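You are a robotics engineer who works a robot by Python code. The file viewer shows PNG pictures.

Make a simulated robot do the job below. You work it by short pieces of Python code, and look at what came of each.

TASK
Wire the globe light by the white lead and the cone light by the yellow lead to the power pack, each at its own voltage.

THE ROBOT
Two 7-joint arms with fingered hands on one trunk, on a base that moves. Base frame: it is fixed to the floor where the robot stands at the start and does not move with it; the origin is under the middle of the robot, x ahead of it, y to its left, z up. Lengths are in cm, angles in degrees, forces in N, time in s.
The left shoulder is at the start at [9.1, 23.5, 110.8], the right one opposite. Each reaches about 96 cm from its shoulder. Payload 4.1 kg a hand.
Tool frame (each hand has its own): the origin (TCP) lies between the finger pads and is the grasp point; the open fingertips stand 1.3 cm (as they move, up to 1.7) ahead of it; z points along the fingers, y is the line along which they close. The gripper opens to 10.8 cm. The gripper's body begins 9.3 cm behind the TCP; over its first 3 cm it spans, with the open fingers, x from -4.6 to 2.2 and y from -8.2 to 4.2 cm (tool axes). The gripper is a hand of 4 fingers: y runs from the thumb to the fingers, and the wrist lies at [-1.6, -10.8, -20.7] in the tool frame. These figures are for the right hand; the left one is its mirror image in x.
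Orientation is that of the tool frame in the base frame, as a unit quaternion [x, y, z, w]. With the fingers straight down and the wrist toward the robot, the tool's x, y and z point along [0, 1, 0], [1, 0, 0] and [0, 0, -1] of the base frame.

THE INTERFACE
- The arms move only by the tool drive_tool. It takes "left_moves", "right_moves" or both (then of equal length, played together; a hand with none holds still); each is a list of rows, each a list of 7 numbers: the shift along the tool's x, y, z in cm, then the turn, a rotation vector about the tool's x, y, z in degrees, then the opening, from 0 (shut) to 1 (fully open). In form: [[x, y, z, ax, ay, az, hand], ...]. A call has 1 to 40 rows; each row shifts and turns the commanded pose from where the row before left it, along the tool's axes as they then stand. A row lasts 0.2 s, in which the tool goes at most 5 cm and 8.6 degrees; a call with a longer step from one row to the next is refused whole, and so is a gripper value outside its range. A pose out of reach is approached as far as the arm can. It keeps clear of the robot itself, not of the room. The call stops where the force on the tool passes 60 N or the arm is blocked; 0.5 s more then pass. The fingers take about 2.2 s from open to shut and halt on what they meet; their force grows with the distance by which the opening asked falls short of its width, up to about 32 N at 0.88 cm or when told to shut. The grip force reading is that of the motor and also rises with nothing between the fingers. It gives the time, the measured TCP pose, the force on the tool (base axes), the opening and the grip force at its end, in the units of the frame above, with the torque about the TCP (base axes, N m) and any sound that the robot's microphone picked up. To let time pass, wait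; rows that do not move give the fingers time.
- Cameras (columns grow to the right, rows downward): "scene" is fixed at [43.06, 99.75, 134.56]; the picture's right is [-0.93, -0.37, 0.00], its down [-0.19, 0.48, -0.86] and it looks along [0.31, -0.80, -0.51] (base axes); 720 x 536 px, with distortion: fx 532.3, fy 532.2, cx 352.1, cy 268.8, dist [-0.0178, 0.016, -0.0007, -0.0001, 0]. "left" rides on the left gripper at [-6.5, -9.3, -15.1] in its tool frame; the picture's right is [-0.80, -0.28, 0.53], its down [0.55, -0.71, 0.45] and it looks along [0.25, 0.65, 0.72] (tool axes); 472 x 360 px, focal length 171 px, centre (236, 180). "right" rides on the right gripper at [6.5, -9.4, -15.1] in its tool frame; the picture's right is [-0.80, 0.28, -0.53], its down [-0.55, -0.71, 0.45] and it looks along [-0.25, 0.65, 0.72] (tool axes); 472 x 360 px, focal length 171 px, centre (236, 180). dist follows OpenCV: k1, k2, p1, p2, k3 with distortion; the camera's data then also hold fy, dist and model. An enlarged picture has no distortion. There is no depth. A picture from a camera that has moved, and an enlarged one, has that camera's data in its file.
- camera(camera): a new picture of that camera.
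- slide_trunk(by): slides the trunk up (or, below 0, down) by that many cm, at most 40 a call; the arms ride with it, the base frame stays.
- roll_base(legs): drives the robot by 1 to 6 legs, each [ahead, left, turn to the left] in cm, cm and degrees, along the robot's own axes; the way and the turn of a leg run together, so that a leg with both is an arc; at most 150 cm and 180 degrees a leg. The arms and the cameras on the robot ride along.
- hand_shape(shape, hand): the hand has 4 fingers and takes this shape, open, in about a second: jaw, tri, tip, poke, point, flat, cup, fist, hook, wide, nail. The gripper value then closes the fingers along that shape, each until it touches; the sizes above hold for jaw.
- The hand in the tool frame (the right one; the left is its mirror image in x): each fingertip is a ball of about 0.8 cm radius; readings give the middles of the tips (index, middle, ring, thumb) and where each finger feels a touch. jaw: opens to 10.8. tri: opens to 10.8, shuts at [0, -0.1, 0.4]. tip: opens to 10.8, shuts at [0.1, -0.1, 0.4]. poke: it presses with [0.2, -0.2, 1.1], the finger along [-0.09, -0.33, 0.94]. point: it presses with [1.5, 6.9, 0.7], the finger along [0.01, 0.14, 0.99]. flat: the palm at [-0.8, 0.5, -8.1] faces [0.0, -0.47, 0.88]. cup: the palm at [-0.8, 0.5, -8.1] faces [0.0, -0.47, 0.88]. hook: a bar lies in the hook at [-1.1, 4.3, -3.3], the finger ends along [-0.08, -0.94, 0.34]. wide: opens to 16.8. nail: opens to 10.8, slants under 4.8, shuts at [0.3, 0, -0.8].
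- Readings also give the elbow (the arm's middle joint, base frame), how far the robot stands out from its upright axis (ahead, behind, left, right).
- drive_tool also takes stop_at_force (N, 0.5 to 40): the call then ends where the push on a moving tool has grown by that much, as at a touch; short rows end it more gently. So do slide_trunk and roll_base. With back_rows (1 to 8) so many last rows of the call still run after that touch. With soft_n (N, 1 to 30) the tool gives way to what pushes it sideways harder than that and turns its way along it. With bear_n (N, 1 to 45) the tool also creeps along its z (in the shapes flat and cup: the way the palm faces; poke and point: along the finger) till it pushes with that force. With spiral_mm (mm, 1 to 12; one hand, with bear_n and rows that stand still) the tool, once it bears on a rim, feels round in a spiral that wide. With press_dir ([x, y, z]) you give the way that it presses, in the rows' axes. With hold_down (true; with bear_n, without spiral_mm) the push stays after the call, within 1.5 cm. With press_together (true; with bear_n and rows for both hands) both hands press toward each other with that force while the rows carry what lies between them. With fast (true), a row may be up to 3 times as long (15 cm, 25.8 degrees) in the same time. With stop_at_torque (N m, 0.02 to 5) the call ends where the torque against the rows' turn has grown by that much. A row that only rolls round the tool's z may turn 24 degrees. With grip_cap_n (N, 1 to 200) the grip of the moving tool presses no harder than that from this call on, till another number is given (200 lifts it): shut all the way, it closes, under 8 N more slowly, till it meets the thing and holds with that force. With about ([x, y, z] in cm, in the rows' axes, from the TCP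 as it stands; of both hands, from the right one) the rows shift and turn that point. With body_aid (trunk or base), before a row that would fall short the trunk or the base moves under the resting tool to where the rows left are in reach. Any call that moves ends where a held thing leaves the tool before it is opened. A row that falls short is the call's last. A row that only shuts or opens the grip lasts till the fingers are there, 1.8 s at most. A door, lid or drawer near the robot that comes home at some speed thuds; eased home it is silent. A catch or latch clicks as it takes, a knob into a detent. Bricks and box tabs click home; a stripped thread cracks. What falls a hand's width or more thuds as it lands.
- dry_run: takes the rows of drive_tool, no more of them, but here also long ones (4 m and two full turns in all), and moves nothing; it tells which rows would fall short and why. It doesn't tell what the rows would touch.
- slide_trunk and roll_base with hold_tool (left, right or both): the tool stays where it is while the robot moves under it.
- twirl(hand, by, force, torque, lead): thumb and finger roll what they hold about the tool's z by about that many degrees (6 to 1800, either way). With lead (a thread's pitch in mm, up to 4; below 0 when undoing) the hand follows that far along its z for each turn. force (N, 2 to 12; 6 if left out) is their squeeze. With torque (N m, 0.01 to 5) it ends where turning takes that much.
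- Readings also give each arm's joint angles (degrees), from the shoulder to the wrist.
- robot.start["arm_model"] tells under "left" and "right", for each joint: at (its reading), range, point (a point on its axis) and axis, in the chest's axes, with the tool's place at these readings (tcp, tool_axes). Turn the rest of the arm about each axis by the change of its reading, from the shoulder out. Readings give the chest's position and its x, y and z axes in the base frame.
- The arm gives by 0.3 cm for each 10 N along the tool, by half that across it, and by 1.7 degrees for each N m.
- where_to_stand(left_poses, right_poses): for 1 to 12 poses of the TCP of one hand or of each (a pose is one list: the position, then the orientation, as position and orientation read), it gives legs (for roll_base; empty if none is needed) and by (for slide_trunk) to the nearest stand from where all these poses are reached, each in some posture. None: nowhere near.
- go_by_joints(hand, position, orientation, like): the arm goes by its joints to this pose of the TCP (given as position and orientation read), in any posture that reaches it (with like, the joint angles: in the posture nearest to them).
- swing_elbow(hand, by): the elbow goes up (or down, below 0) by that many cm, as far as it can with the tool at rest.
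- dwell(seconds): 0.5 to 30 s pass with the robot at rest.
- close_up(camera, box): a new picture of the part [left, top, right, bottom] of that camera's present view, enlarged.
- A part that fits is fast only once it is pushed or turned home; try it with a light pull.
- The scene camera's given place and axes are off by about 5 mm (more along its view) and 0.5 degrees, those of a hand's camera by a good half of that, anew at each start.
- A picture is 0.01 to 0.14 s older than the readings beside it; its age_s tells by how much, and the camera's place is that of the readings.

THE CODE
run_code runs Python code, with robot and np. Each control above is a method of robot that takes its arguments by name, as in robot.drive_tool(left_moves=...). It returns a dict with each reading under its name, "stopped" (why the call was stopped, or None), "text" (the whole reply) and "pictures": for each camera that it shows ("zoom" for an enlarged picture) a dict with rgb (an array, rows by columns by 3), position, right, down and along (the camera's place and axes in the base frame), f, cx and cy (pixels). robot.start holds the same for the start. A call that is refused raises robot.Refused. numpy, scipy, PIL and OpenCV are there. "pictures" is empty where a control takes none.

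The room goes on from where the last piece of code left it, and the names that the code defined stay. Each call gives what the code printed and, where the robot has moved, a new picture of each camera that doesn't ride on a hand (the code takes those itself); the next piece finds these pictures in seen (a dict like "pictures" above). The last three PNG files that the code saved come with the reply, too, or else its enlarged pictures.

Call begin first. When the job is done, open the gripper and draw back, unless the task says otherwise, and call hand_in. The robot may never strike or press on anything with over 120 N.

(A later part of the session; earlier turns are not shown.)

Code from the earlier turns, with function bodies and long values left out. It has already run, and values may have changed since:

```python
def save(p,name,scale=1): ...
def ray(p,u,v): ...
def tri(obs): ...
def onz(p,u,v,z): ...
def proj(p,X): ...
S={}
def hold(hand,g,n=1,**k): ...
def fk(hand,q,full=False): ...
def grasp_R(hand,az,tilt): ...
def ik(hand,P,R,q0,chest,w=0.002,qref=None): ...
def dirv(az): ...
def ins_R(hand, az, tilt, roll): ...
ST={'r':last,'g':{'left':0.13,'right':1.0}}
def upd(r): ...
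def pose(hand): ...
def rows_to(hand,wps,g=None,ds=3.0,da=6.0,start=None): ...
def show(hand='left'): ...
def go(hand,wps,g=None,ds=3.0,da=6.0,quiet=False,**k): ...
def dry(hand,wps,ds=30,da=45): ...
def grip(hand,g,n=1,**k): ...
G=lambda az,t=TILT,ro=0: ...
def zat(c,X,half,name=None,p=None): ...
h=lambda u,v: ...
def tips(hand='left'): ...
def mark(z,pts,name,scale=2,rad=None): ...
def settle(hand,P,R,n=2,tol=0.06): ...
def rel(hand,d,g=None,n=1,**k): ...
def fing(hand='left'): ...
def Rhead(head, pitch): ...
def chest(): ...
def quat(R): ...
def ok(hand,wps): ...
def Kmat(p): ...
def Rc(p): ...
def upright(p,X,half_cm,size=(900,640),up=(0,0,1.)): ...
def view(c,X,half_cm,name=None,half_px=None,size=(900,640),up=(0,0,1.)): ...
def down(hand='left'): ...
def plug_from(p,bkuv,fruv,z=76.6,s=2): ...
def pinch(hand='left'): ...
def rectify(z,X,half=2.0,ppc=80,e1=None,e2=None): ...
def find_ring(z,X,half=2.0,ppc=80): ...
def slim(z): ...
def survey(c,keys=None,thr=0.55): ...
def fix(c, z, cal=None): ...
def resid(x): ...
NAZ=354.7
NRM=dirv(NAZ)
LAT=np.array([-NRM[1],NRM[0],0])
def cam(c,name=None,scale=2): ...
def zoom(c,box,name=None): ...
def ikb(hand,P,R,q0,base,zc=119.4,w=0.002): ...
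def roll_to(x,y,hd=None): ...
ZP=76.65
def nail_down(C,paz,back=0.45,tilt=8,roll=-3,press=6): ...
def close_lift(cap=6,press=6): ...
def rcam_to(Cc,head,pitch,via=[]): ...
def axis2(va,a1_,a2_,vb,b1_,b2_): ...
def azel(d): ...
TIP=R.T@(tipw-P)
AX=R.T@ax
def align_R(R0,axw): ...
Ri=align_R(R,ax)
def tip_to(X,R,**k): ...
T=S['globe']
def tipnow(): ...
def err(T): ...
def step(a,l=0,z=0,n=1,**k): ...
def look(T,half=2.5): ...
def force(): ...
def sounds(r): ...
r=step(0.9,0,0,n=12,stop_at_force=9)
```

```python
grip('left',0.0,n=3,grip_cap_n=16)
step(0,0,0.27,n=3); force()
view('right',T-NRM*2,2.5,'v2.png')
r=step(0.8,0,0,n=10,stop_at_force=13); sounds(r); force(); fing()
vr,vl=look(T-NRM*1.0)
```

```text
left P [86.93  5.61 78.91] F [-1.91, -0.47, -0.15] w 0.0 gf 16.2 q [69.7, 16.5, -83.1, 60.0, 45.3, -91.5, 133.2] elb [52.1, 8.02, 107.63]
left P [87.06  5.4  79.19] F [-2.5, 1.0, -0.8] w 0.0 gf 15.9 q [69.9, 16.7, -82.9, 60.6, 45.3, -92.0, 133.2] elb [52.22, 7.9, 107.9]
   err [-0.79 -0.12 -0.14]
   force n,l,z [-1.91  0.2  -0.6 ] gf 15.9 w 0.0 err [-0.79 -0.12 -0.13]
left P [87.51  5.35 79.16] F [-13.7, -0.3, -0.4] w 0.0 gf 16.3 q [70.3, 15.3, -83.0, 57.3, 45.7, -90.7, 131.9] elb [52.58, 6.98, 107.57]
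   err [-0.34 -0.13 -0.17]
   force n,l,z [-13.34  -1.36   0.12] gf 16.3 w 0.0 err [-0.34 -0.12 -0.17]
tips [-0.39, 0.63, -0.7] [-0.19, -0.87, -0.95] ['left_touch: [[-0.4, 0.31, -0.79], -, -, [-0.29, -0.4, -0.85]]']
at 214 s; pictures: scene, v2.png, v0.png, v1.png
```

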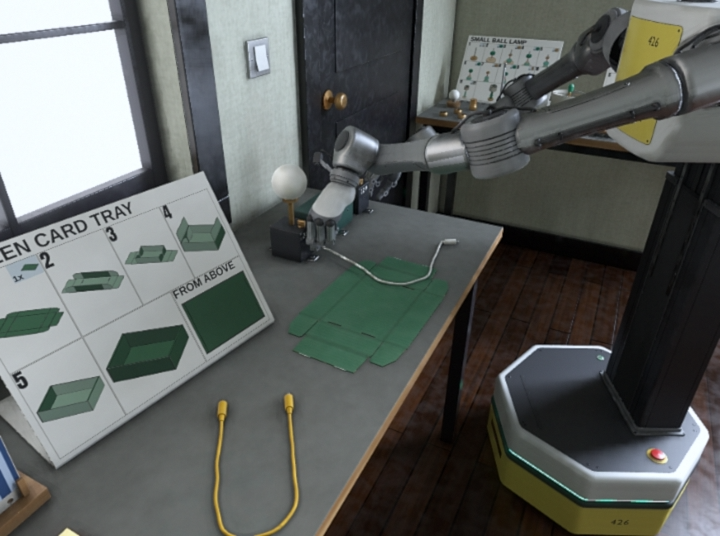

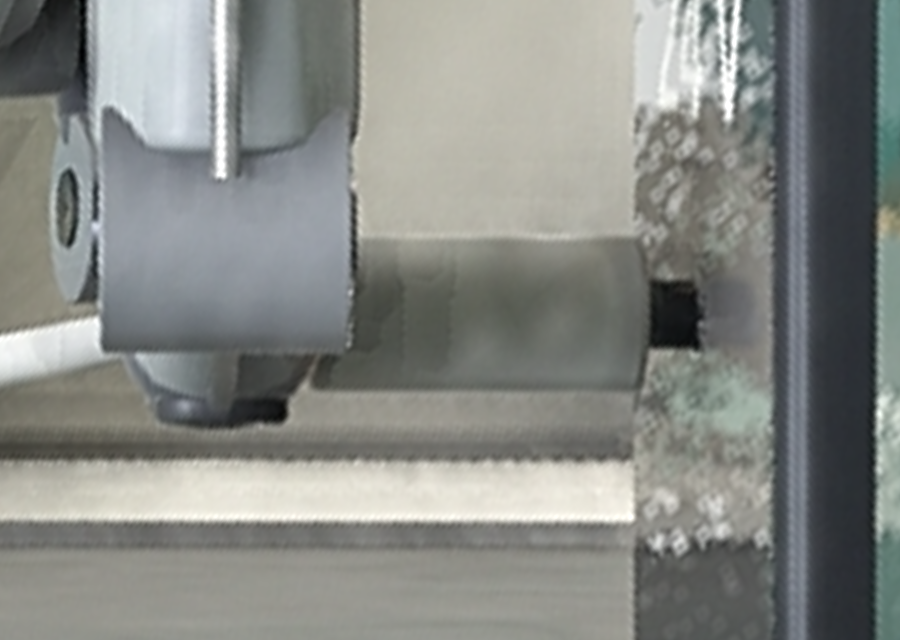

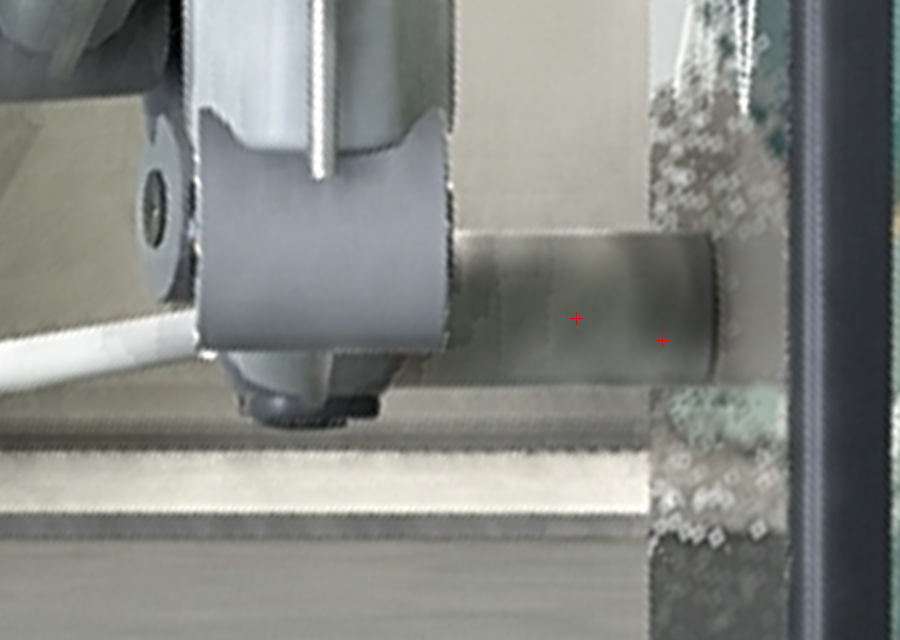

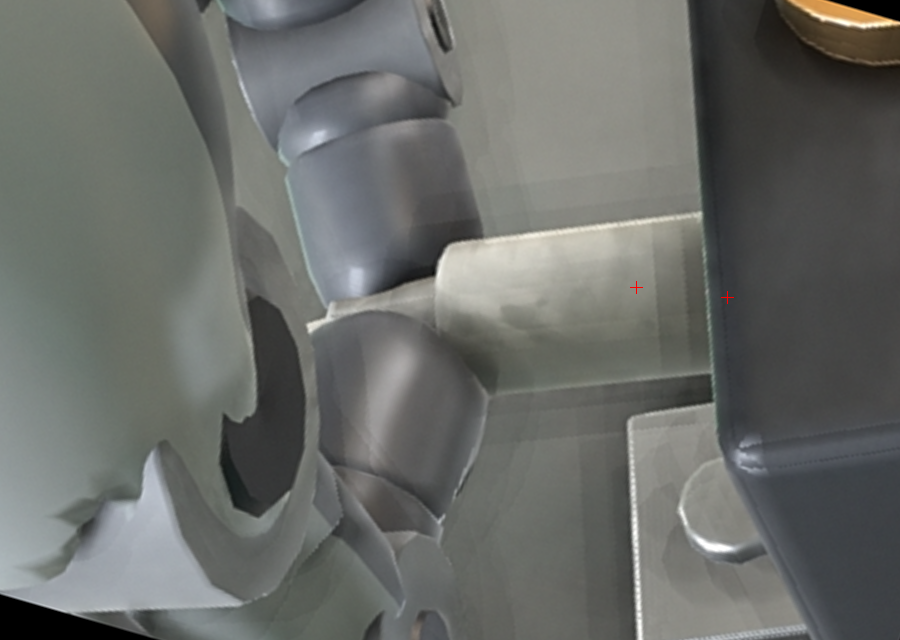

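```python
print(r['text'][-500:])
step(-0.3,0,0,n=3); force()
step(-0.15,0,0,n=3); force()
view('right',T-NRM*1,2.0,'v2.png')
r=step(0.55,0,0,n=8,stop_at_force=16); sounds(r); force()
view('right',T-NRM*1,2.0,'v1.png')
step(-0.35,0,0,n=3); force()
grip('left',0.22); step(-1.0,0,4,n=3); step(-5,0,4,n=3)
view('scene',T-NRM*1,3.5,'v0.png');
```

```text
0.37], [-0.96, -0.45, -5.04], [-2.74, -0.84, -5.9], [-0.14, -1.87, 0.28]]
right_joint angles: [18.1, 58.1, -49.9, 87.6, 7.4, 6.2, 48.1]
right_elbow: [54.87, -74.95, 99.47]
left joints allow a turn about the tool's z of: [160.0, -20.0]
trunk travel left (down, up): [-70.3, 23.7]
robot x, y, heading: [17.99, -30.06, 20.4]
stands out: [80.7, 28.9, 31.5, 62.5]
chest position: [18.47, -30.17, 119.53]
chest axes: [[0.9384, 0.3456, -0.0027], [-0.3456, 0.9384, 0.0012], [0.003, -0.0001, 1.0]]
heard: snap
left P [87.43  5.58 79.21] F [-5.7, 0.3, -0.5] w 0.0 gf 16.2 q [70.1, 15.7, -82.9, 58.3, 45.4, -91.1, 132.3] elb [52.03, 7.37, 107.43]
   err [-0.44  0.09 -0.12]
   force n,l,z [-4.81 -0.85 -0.54] gf 16.1 w 0.0 err [-0.44  0.09 -0.12]
left P [87.42  5.49 79.26] F [-0.5, 0.5, 0.2] w 0.0 gf 15.8 q [70.1, 15.9, -82.7, 58.8, 45.3, -91.4, 132.5] elb [52.39, 7.38, 107.81]
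   err [-0.44  0.   -0.07]
   force n,l,z [0.08 0.09 0.07] gf 15.9 w 0.0 err [-0.44 -0.01 -0.07]
left P [87.55  5.63 79.21] F [-14.8, -1.6, 0.2] w 0.0 gf 15.9 q [70.2, 15.0, -82.9, 56.7, 45.5, -90.6, 131.7] elb [52.12, 6.75, 107.54]
   err [-0.32  0.15 -0.12]
   force n,l,z [-15.05  -2.76   0.57] gf 16.1 w 0.0 err [-0.31  0.16 -0.13]
left P [87.53  5.55 79.13] F [-6.9, -0.9, 0.5] w 0.0 gf 16.1 q [70.1, 15.5, -82.7, 57.8, 45.3, -91.0, 132.0] elb [52.27, 7.34, 107.72]
   err [-0.34  0.07 -0.2 ]
   force n,l,z [-6.62 -2.25 -0.14] gf 15.4 w 0.0 err [-0.35  0.07 -0.2 ]
left P [87.53  5.55 79.1 ] F [-1.23, -0.55, -0.21] w 2.36 gf 0.0 q [70.0, 15.6, -82.6, 58.1, 45.2, -91.2, 132.1] elb [52.27, 7.34, 107.72]
left P [86.4   5.61 83.18] F [-0.1, 0.5, 0.2] w 2.36 gf 0.1 q [71.1, 19.9, -79.5, 67.1, 45.3, -97.1, 133.1] elb [51.95, 9.93, 109.19]
   err [-1.47  0.03  3.85]
left P [81.57  6.21 87.17] F [0.2, -0.3, -0.4] w 2.36 gf 0.0 q [70.0, 28.9, -76.3, 86.3, 46.4, -106.5, 138.3] elb [49.36, 15.2, 110.94]
   err [-6.33  0.18  7.84]
at 226 s; pictures: scene, v2.png, v1.png, v0.png
```

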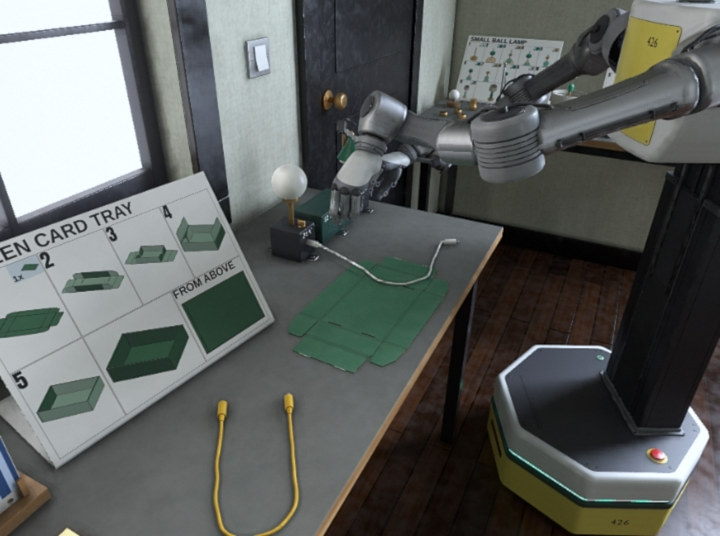

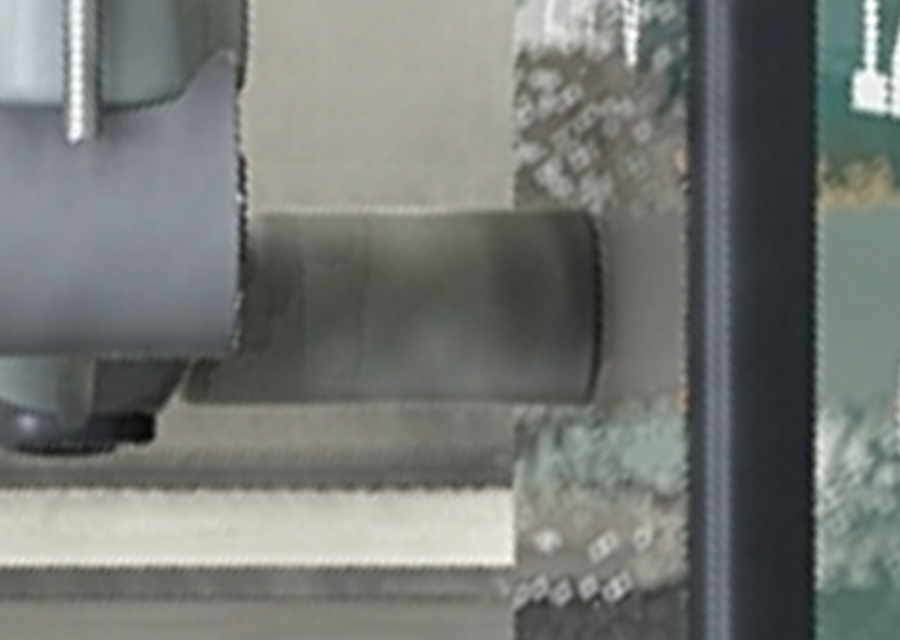

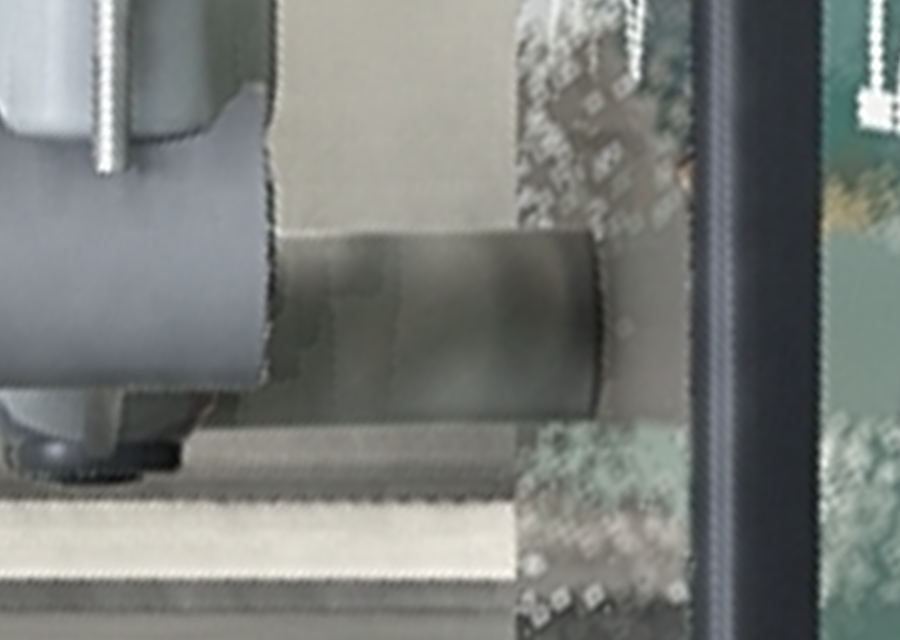

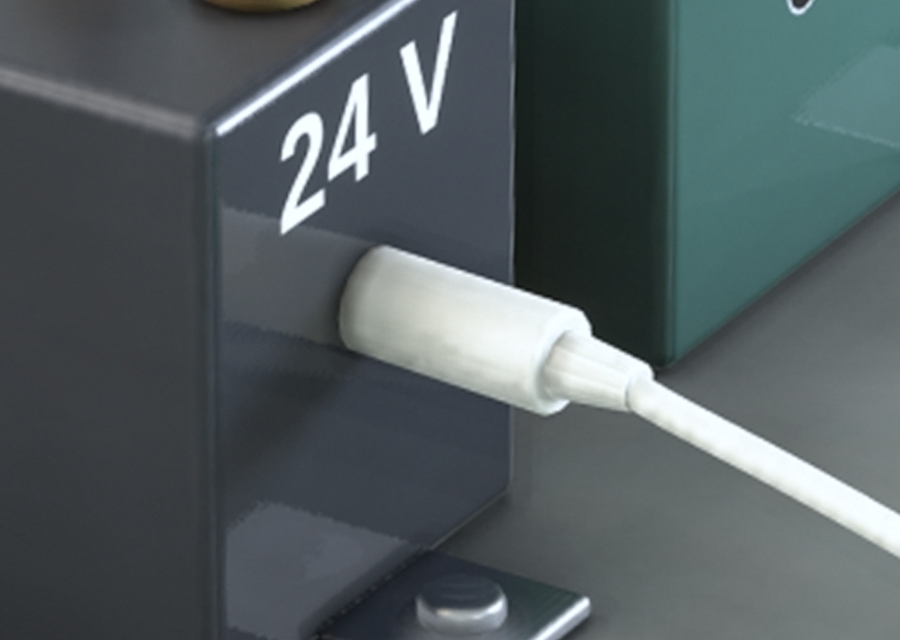

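```python
def upd(r):
    ST['r']=r
    if r.get('stopped'): print('STOPPED:',r['stopped'][:90])
    for l in r['text'].split('\n'):
        if l.startswith('heard'): print('   >>>',l)
    return r
def sounds(r): pass
wp=[([72,-4,90],G(290,8)),([66,-14,86],G(230,8)),([65,-19.5,81.5],G(203,8,-2))]
if ok('left',wp): go('left',wp)
upd(robot.dwell(seconds=0.5))
a1=zat('left',[62.8,-14.8,76.65],35,'a1.png')
```

```text
left P [ 65.03 -19.37  81.26] F [-0.3, -0.4, -0.3] w 2.36 gf 0.1 q [88.5, 35.2, -115.3, 113.4, 63.9, -10.4, 24.4] elb [50.09, 16.56, 122.44]
at 233 s; pictures: scene, a1.png
```

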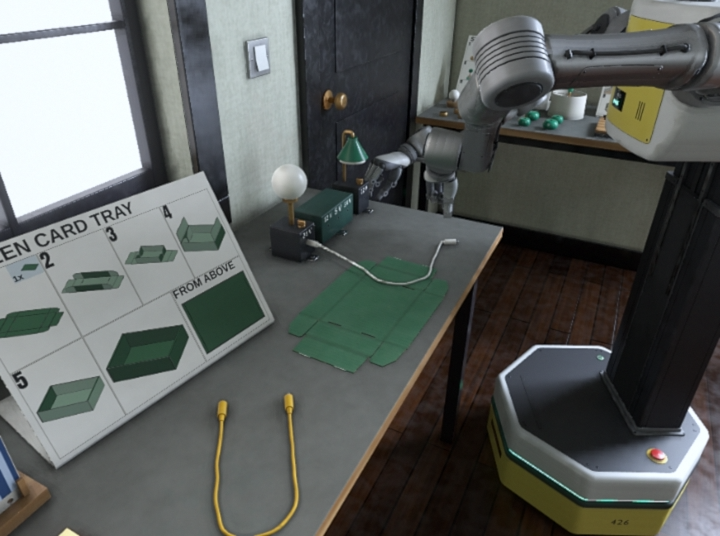

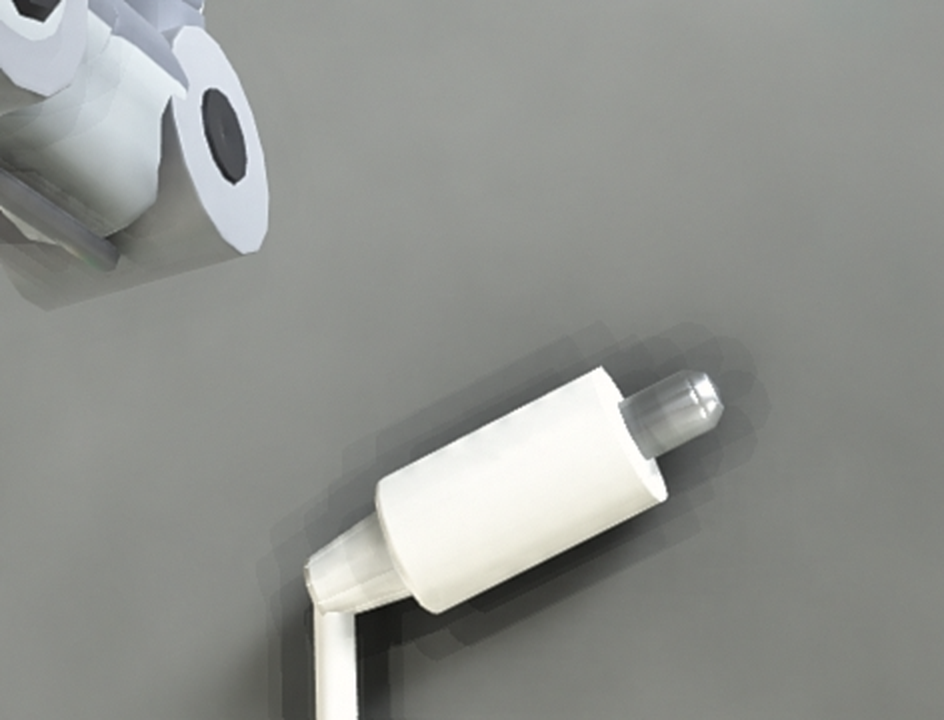

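```python
C,paz,L=plug_from(a1,(407.5,549),(633,433),ZP); print(C,paz,L)
nail_down(C,paz,back=0.35,tilt=8,roll=-2)
b1=zat('left',C,40); mark(b1,tips()[[0,3]],'b1.png',rad=0.8)
view('scene',C,3.5,'v0.png');
```

```text
[ 62.35 -13.62  76.65] 205.50349487554217 2.5890384302183094
left P [ 62.82 -13.45  76.22] F [0.0, 0.6, 0.2] w 2.36 gf 0.1 q [79.5, 41.5, -115.6, 113.1, 57.5, -10.5, 21.9] elb [46.57, 21.01, 118.2]
STOPPED: stopped in row 6 (left hand): the force on the tool changed by as much as was asked; the c
left P [ 62.68 -13.45  76.07] F [-0.2, 0.5, 0.1] w 2.36 gf 0.0 q [79.1, 41.4, -115.4, 113.0, 57.3, -10.7, 21.9] elb [46.38, 20.95, 117.65]
left P [ 62.65 -13.35  76.03] F [-0.38, -0.03, 5.67] w 2.42 gf 0.0 q [79.0, 41.4, -115.4, 112.9, 57.2, -10.7, 21.9] elb [46.42, 21.11, 117.53]
tips [-0.24, 2.01, -0.8] [-0.1, -2.05, -0.85] ['left_touch: [-, -, -, [0.39, -1.38, -0.12]]']
at 239 s; pictures: scene, b1.png, v0.png
```

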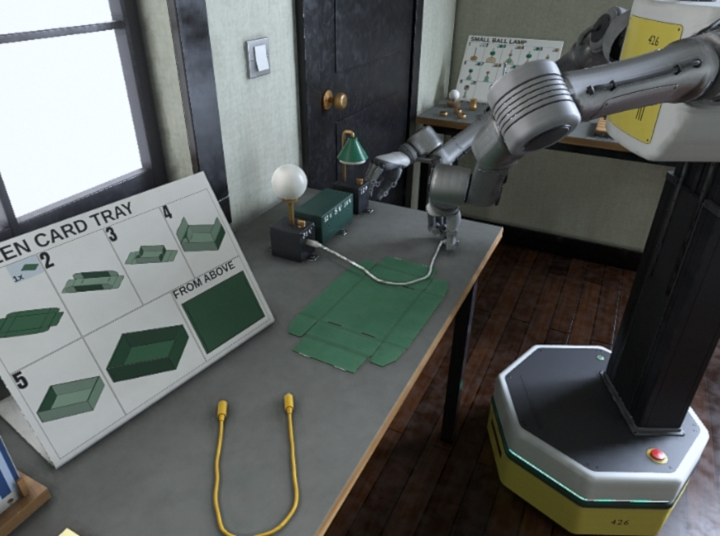

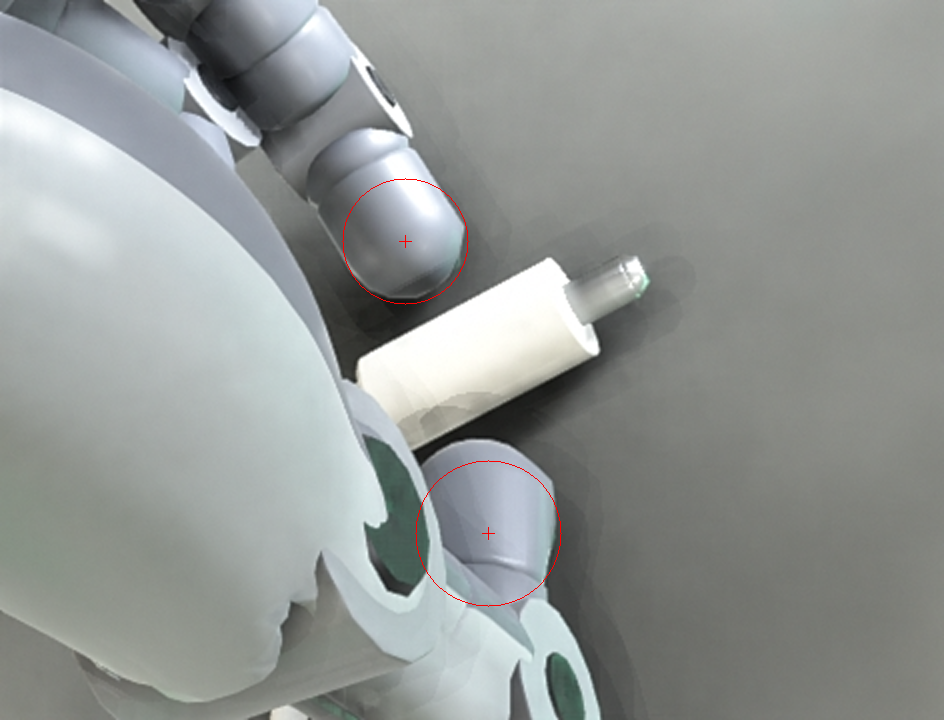

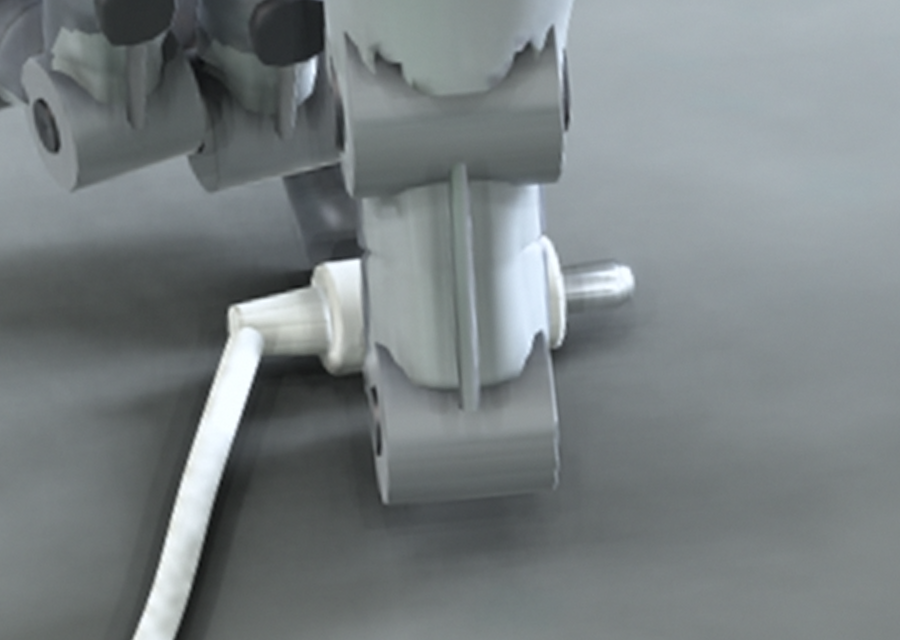

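```python
r=close_lift()
if not r['stopped'] and r['left_gripper_width']>0.6:
    grip('left',0.0,n=3,grip_cap_n=8)
    T=S['p24']; R0=G(NAZ+2,7,25)
    wp=[([64,-13,84],G(215,8)),([68,-12,86],G(280,8,5)),([73,-13,84],G(340,8,20)),(T-10*NRM+[0,0,-0.7],R0)]
    if ok('left',wp+[(T-2*NRM+[0,0,-0.7],R0)]): go('left',wp,ds=1.5,da=4); fing()
    upd(robot.dwell(seconds=0.5))
    Xp=tips()[[0,3]].mean(0)
    vr=view('right',Xp+NRM*1.2,2.5,'v0.png')
    vl=view('left',Xp+NRM*1.2,2.2,'v1.png',up=LAT)
```

```text
left P [ 62.73 -13.33  75.88] F [0.52, -0.2, 5.06] w 1.13 gf 6.1 q [78.8, 41.4, -115.3, 112.8, 57.1, -10.6, 21.8] elb [46.56, 21.17, 117.22]
tips [-0.29, 1.08, -0.81] [-0.17, -1.23, -0.97] ['left_touch: [[-0.21, 0.53, -0.78], -, -, [-0.1, -0.94, -0.56]]']
left P [ 62.52 -13.35  77.05] F [0.4, 0.3, -0.3] w 0.98 gf 6.1 q [80.1, 42.1, -115.3, 114.2, 57.6, -11.0, 22.2] elb [46.45, 21.21, 118.3]
tips [-0.29, 1.08, -0.81] [-0.19, -1.25, -0.89] ['left_touch: [[-0.28, 0.61, -0.81], -, -, [-0.16, -0.55, -0.79]]']
left P [ 62.53 -13.35  77.04] F [0.07, -0.12, -0.43] w 0.91 gf 7.6 q [80.1, 42.1, -115.4, 114.2, 57.7, -10.9, 22.2] elb [46.45, 21.21, 118.3]
left P [ 79.2  -13.57  79.31] F [0.0, -0.2, 0.2] w 0.93 gf 7.8 q [61.8, 17.1, -70.9, 87.5, 51.8, -95.6, 148.4] elb [49.51, 8.73, 103.49]
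tips [-0.29, 1.08, -0.81] [-0.21, -1.18, -1.01] ['left_touch: [[-0.24, 0.57, -0.69], -, -, [-0.15, -0.63, -0.8]]']
at 253 s; pictures: scene, v0.png, v1.png
```

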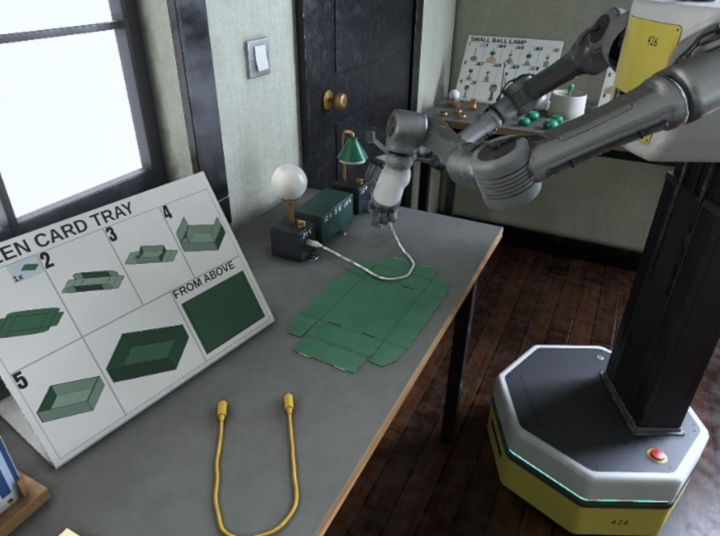

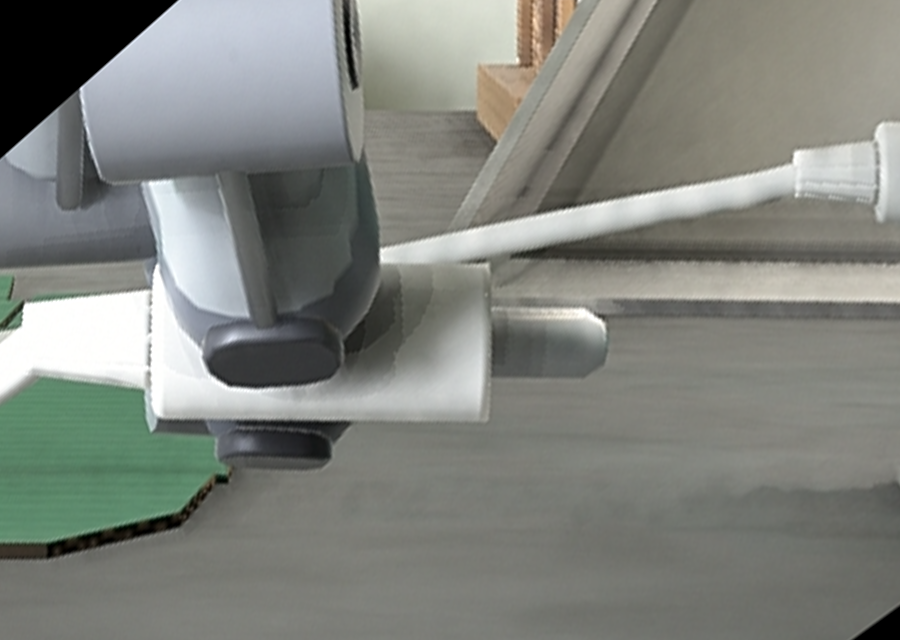

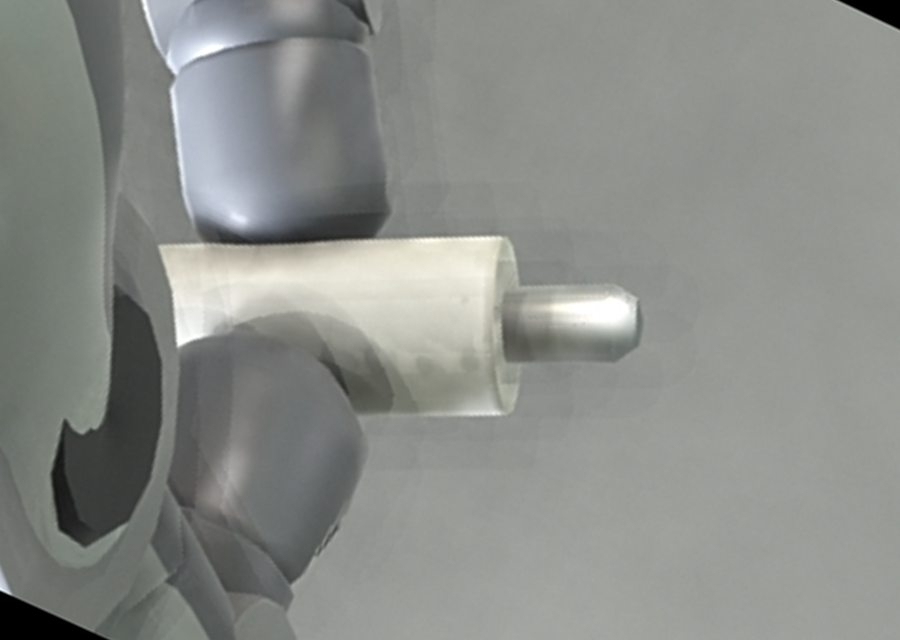

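```python
def set_plug(vr,rt,rs,rb,vl,lt,ls,lb):
    global TIP,AX,Ri
    tipw,e=tri([(vr,*rt),(vl,*lt)]); shw,e2=tri([(vr,*rs),(vl,*ls)])
    ax=axis2(vr,rb,rs,vl,lb,ls)
    # keep the tip on the left camera's ray
    o,d=ray(vl,*lt); tipw=o+d*((tipw-o)@d)
    print(tipw,e,e2,np.linalg.norm(tipw-shw),azel(ax))
    P,R=pose('left'); TIP=R.T@(tipw-P); AX=R.T@ax; print('in tool',TIP,AX,'pinch',pinch())
    Ri=align_R(R,ax); print('tilt',np.degrees(np.arcsin(Ri[:,2]@NRM)))
set_plug(vr,(606,342),(490,342),(152,341),vl,(639,323),(506,326),(160,326))
tip_to(T-3*NRM,Ri,ds=1.5); tip_to(T-0.7*NRM,Ri,ds=0.5,stop_at_force=4); force()
vr,vl=look(T)
zoom('scene',[290,110,450,230],'s.png');
```

```text
[ 81.82 -13.48  79.99] [0.03 0.03] [0.02 0.02] 0.9474261919445387 (np.float64(353.5), np.float64(-0.3))
in tool [-2.69 -0.08 -0.41] [-0.99 -0.05  0.14] pinch [-0.25 -0.05 -0.91]
tilt 8.229408413760863
left P [ 83.37 -14.25  79.53] F [-0.9, -0.8, -0.4] w 0.86 gf 8.1 q [65.2, 11.9, -70.3, 75.7, 52.4, -92.8, 144.8] elb [51.46, 5.11, 104.5]
left P [ 85.67 -14.41  79.57] F [-0.4, 0.1, -0.4] w 0.89 gf 8.5 q [67.1, 9.1, -70.0, 68.3, 53.2, -90.3, 141.5] elb [52.36, 3.44, 105.45]
   force n,l,z [ 0.05 -0.11  0.19] gf 8.1 w 0.89 err [-0.69  0.12  0.02]
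at 256 s; pictures: scene, v0.png, v1.png, s.png
```

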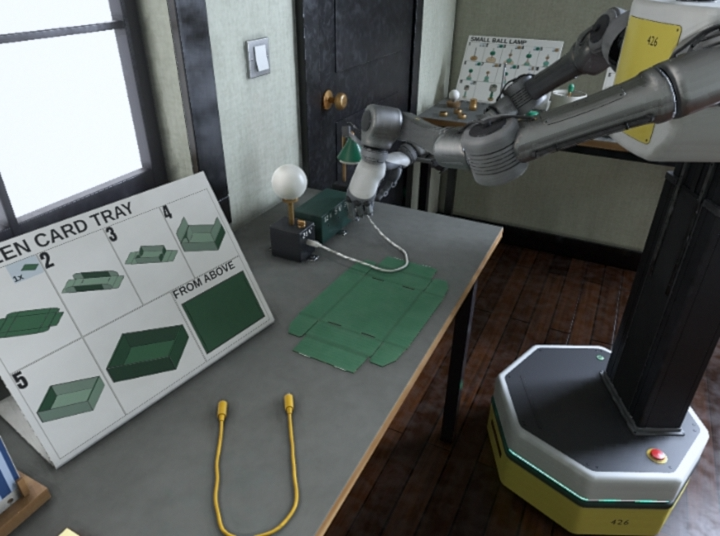

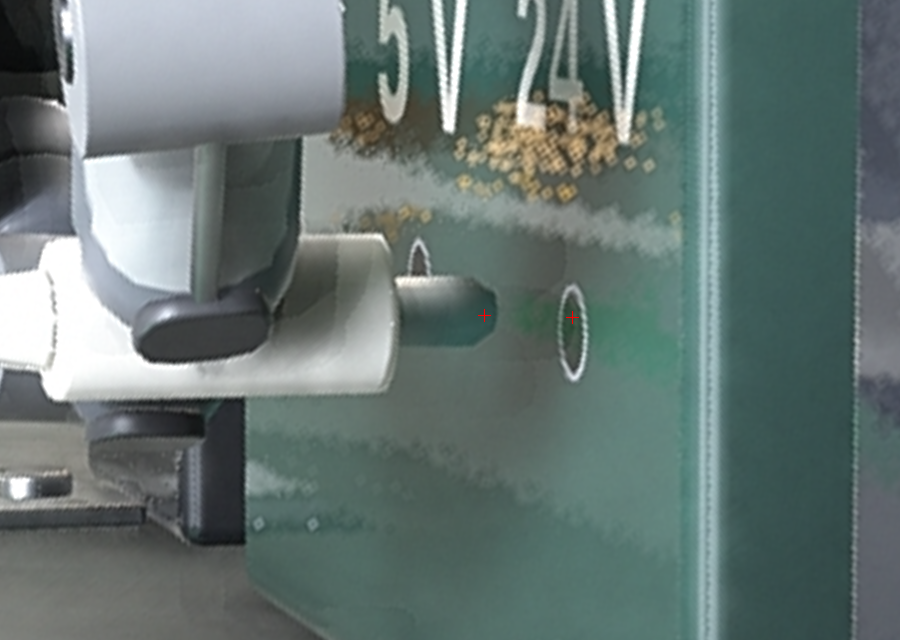

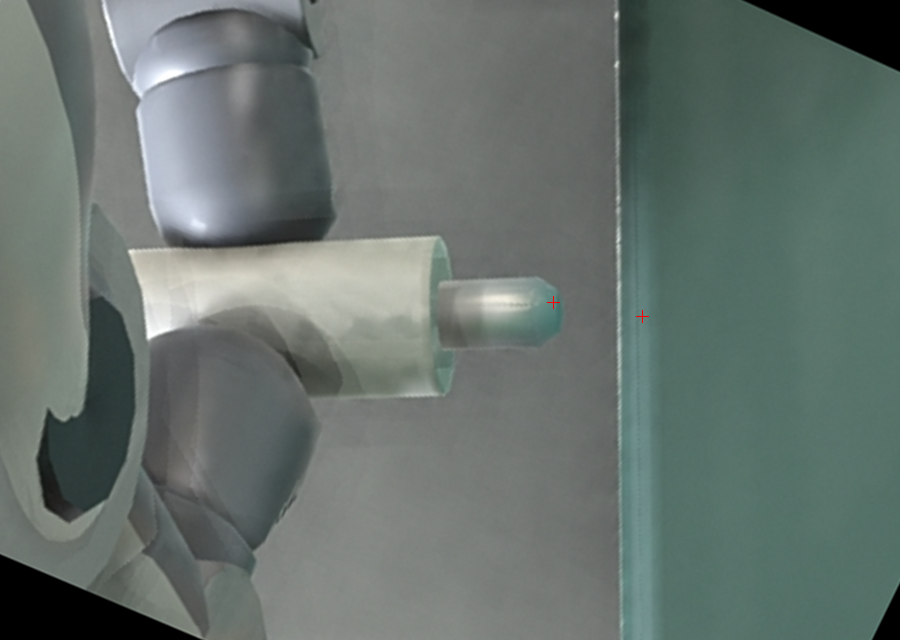

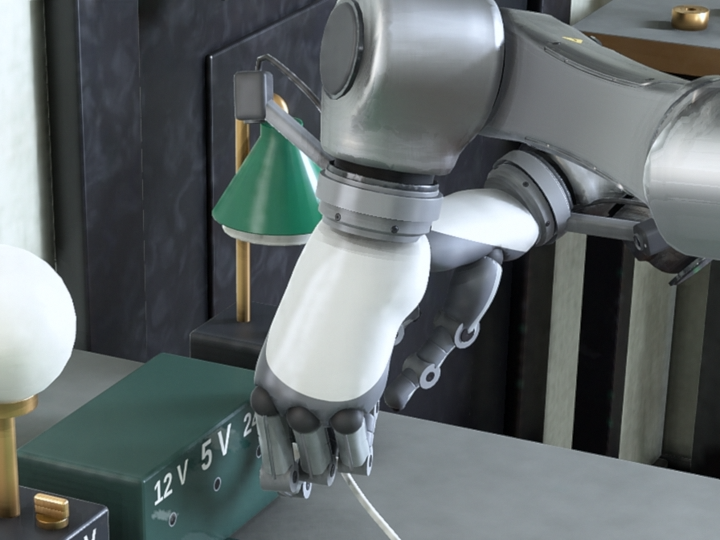

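```python
step(0.3,-0.06,-0.17,n=3); force()
vr,vl=look(T,1.8)
```

```text
left P [ 85.78 -14.68  79.52] F [0.4, 0.5, -0.3] w 0.89 gf 7.8 q [67.2, 8.7, -70.1, 67.4, 53.1, -89.9, 141.2] elb [52.93, 3.04, 105.52]
   err [-0.58 -0.13 -0.02]
   force n,l,z [ 0.18 -0.21 -0.33] gf 8.6 w 0.89 err [-0.41 -0.14 -0.08]
at 258 s; pictures: scene, v0.png, v1.png
```

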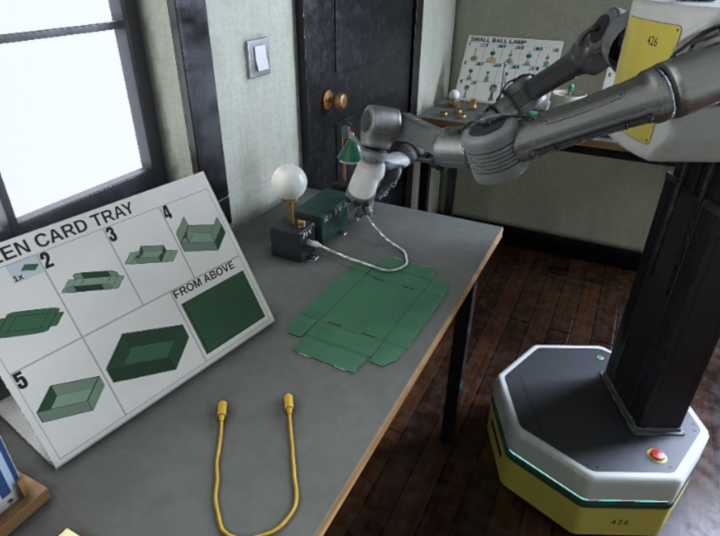

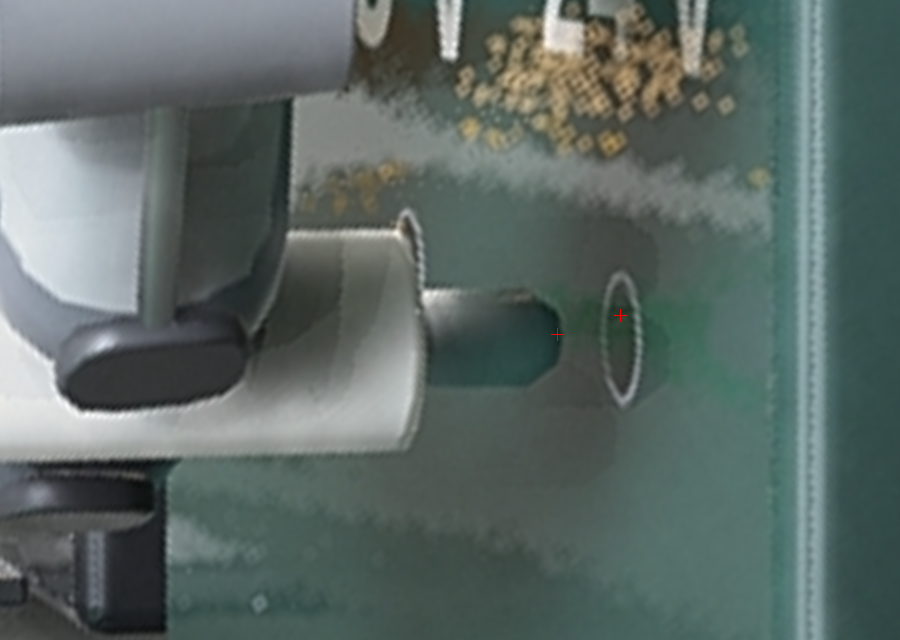

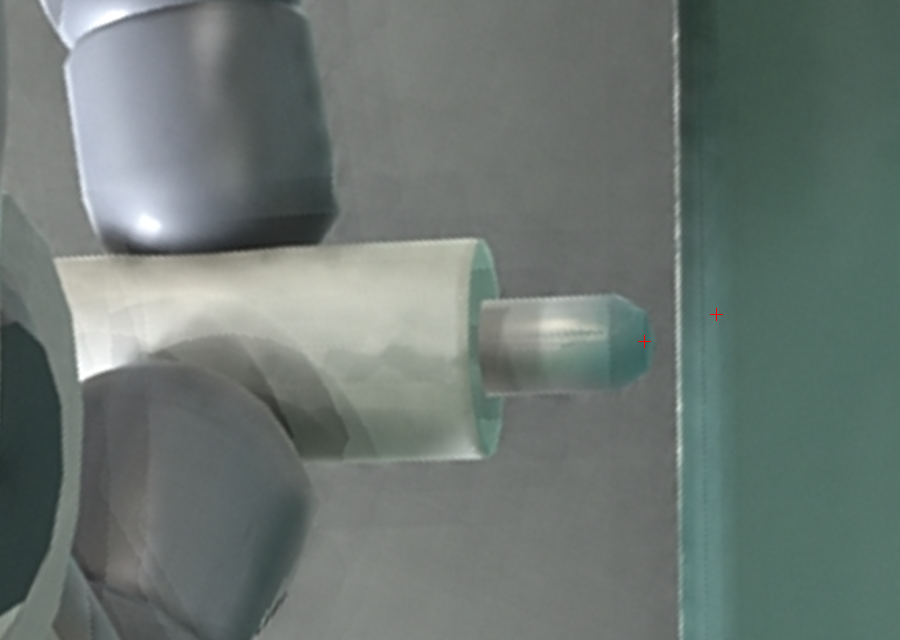

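```python
step(0.1,0.07,0,n=1)
r=step(0.9,0,0,n=11,stop_at_force=3); force(); fing()
vr,vl=look(T,1.8)
```

```text
left P [ 86.08 -14.65  79.49] F [0.8, 0.2, -0.1] w 0.84 gf 8.4 q [67.4, 8.4, -70.0, 66.7, 53.2, -89.7, 140.8] elb [52.8, 2.87, 105.77]
   err [-0.29 -0.08 -0.05]
STOPPED: stopped in row 9 (left hand): the force on the tool changed by as much as was asked; the c
left P [ 86.6  -14.63  79.47] F [-2.4, 0.3, -0.5] w 0.88 gf 8.6 q [67.9, 7.6, -70.0, 64.6, 53.4, -89.0, 139.9] elb [53.07, 2.41, 105.9]
   err [ 0.23 -0.01 -0.07]
   force n,l,z [-1.95  0.36  0.03] gf 8.0 w 0.87 err [ 0.23 -0.01 -0.07]
tips [-0.29, 1.08, -0.81] [-0.21, -1.14, -0.91] ['left_touch: [[-0.29, 0.6, -0.76], -, -, [-0.07, -0.62, -0.86]]']
at 261 s; pictures: scene, v0.png, v1.png
```

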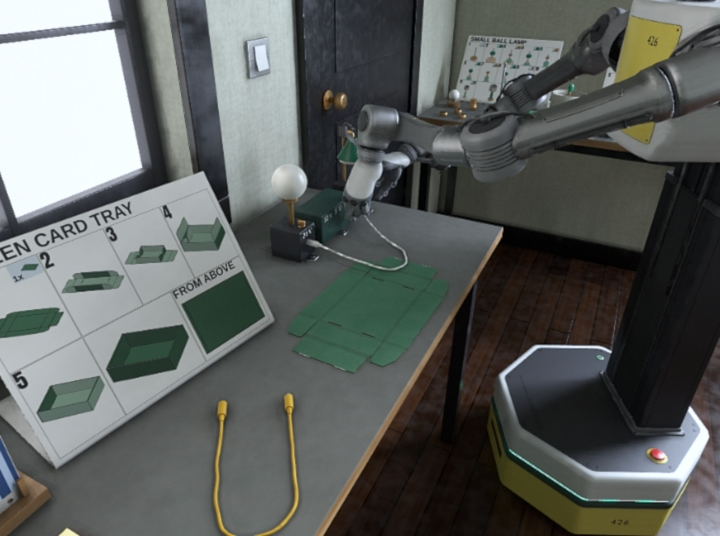

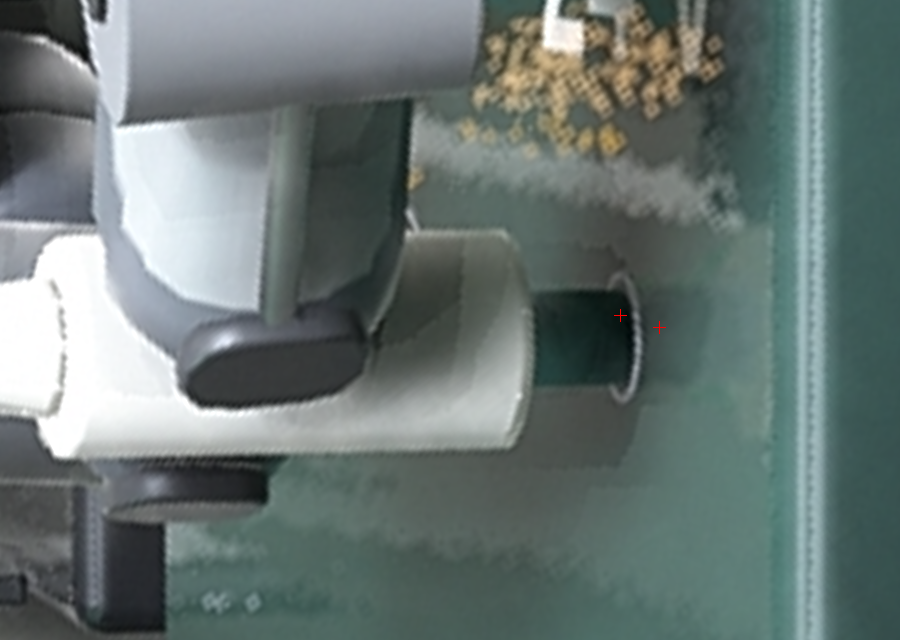

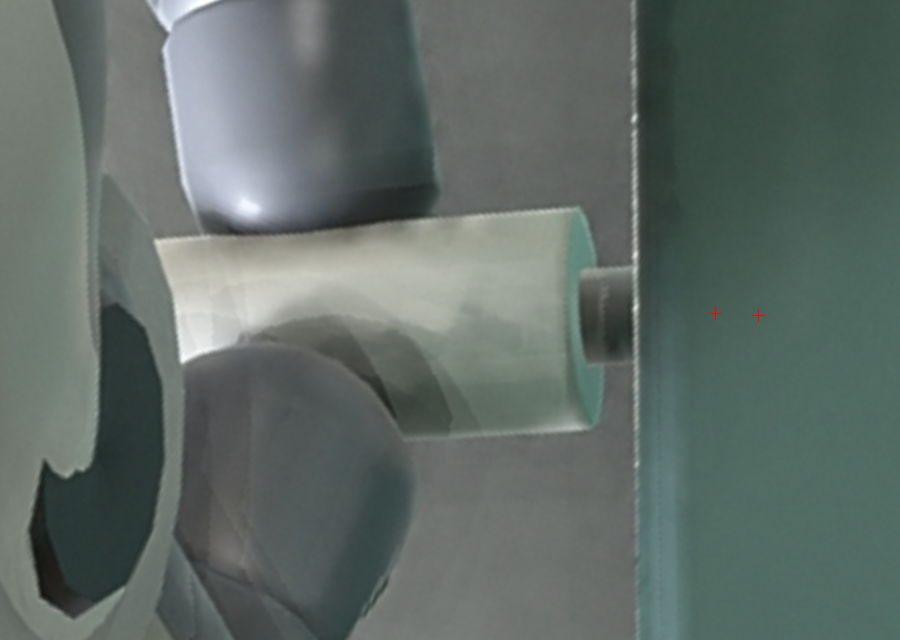

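```python
grip('left',0.0,n=3,grip_cap_n=13)
r=step(0.55,0.05,0,n=8,stop_at_force=5.5); force(); fing()
vr,vl=look(T,1.8)
```

```text
left P [ 86.6  -14.62  79.47] F [-2.16, 0.92, -0.31] w 0.69 gf 13.4 q [67.9, 7.6, -70.0, 64.6, 53.4, -89.0, 139.9] elb [52.91, 2.35, 105.86]
STOPPED: stopped in row 8 (left hand): the force on the tool changed by as much as was asked; the c
left P [ 86.85 -14.59  79.47] F [-3.3, 0.9, -0.6] w 0.65 gf 12.7 q [68.1, 7.2, -69.9, 63.7, 53.4, -88.8, 139.4] elb [52.7, 2.07, 105.93]
   err [ 0.47  0.06 -0.07]
   force n,l,z [-3.14  0.06 -0.02] gf 13.5 w 0.76 err [ 0.47  0.03 -0.1 ]
tips [-0.28, 1.02, -0.73] [-0.25, -1.24, -0.95] ['left_touch: [[-0.28, 0.54, -0.75], -, -, [-0.17, -0.63, -0.8]]']
at 265 s; pictures: scene, v0.png, v1.png
```

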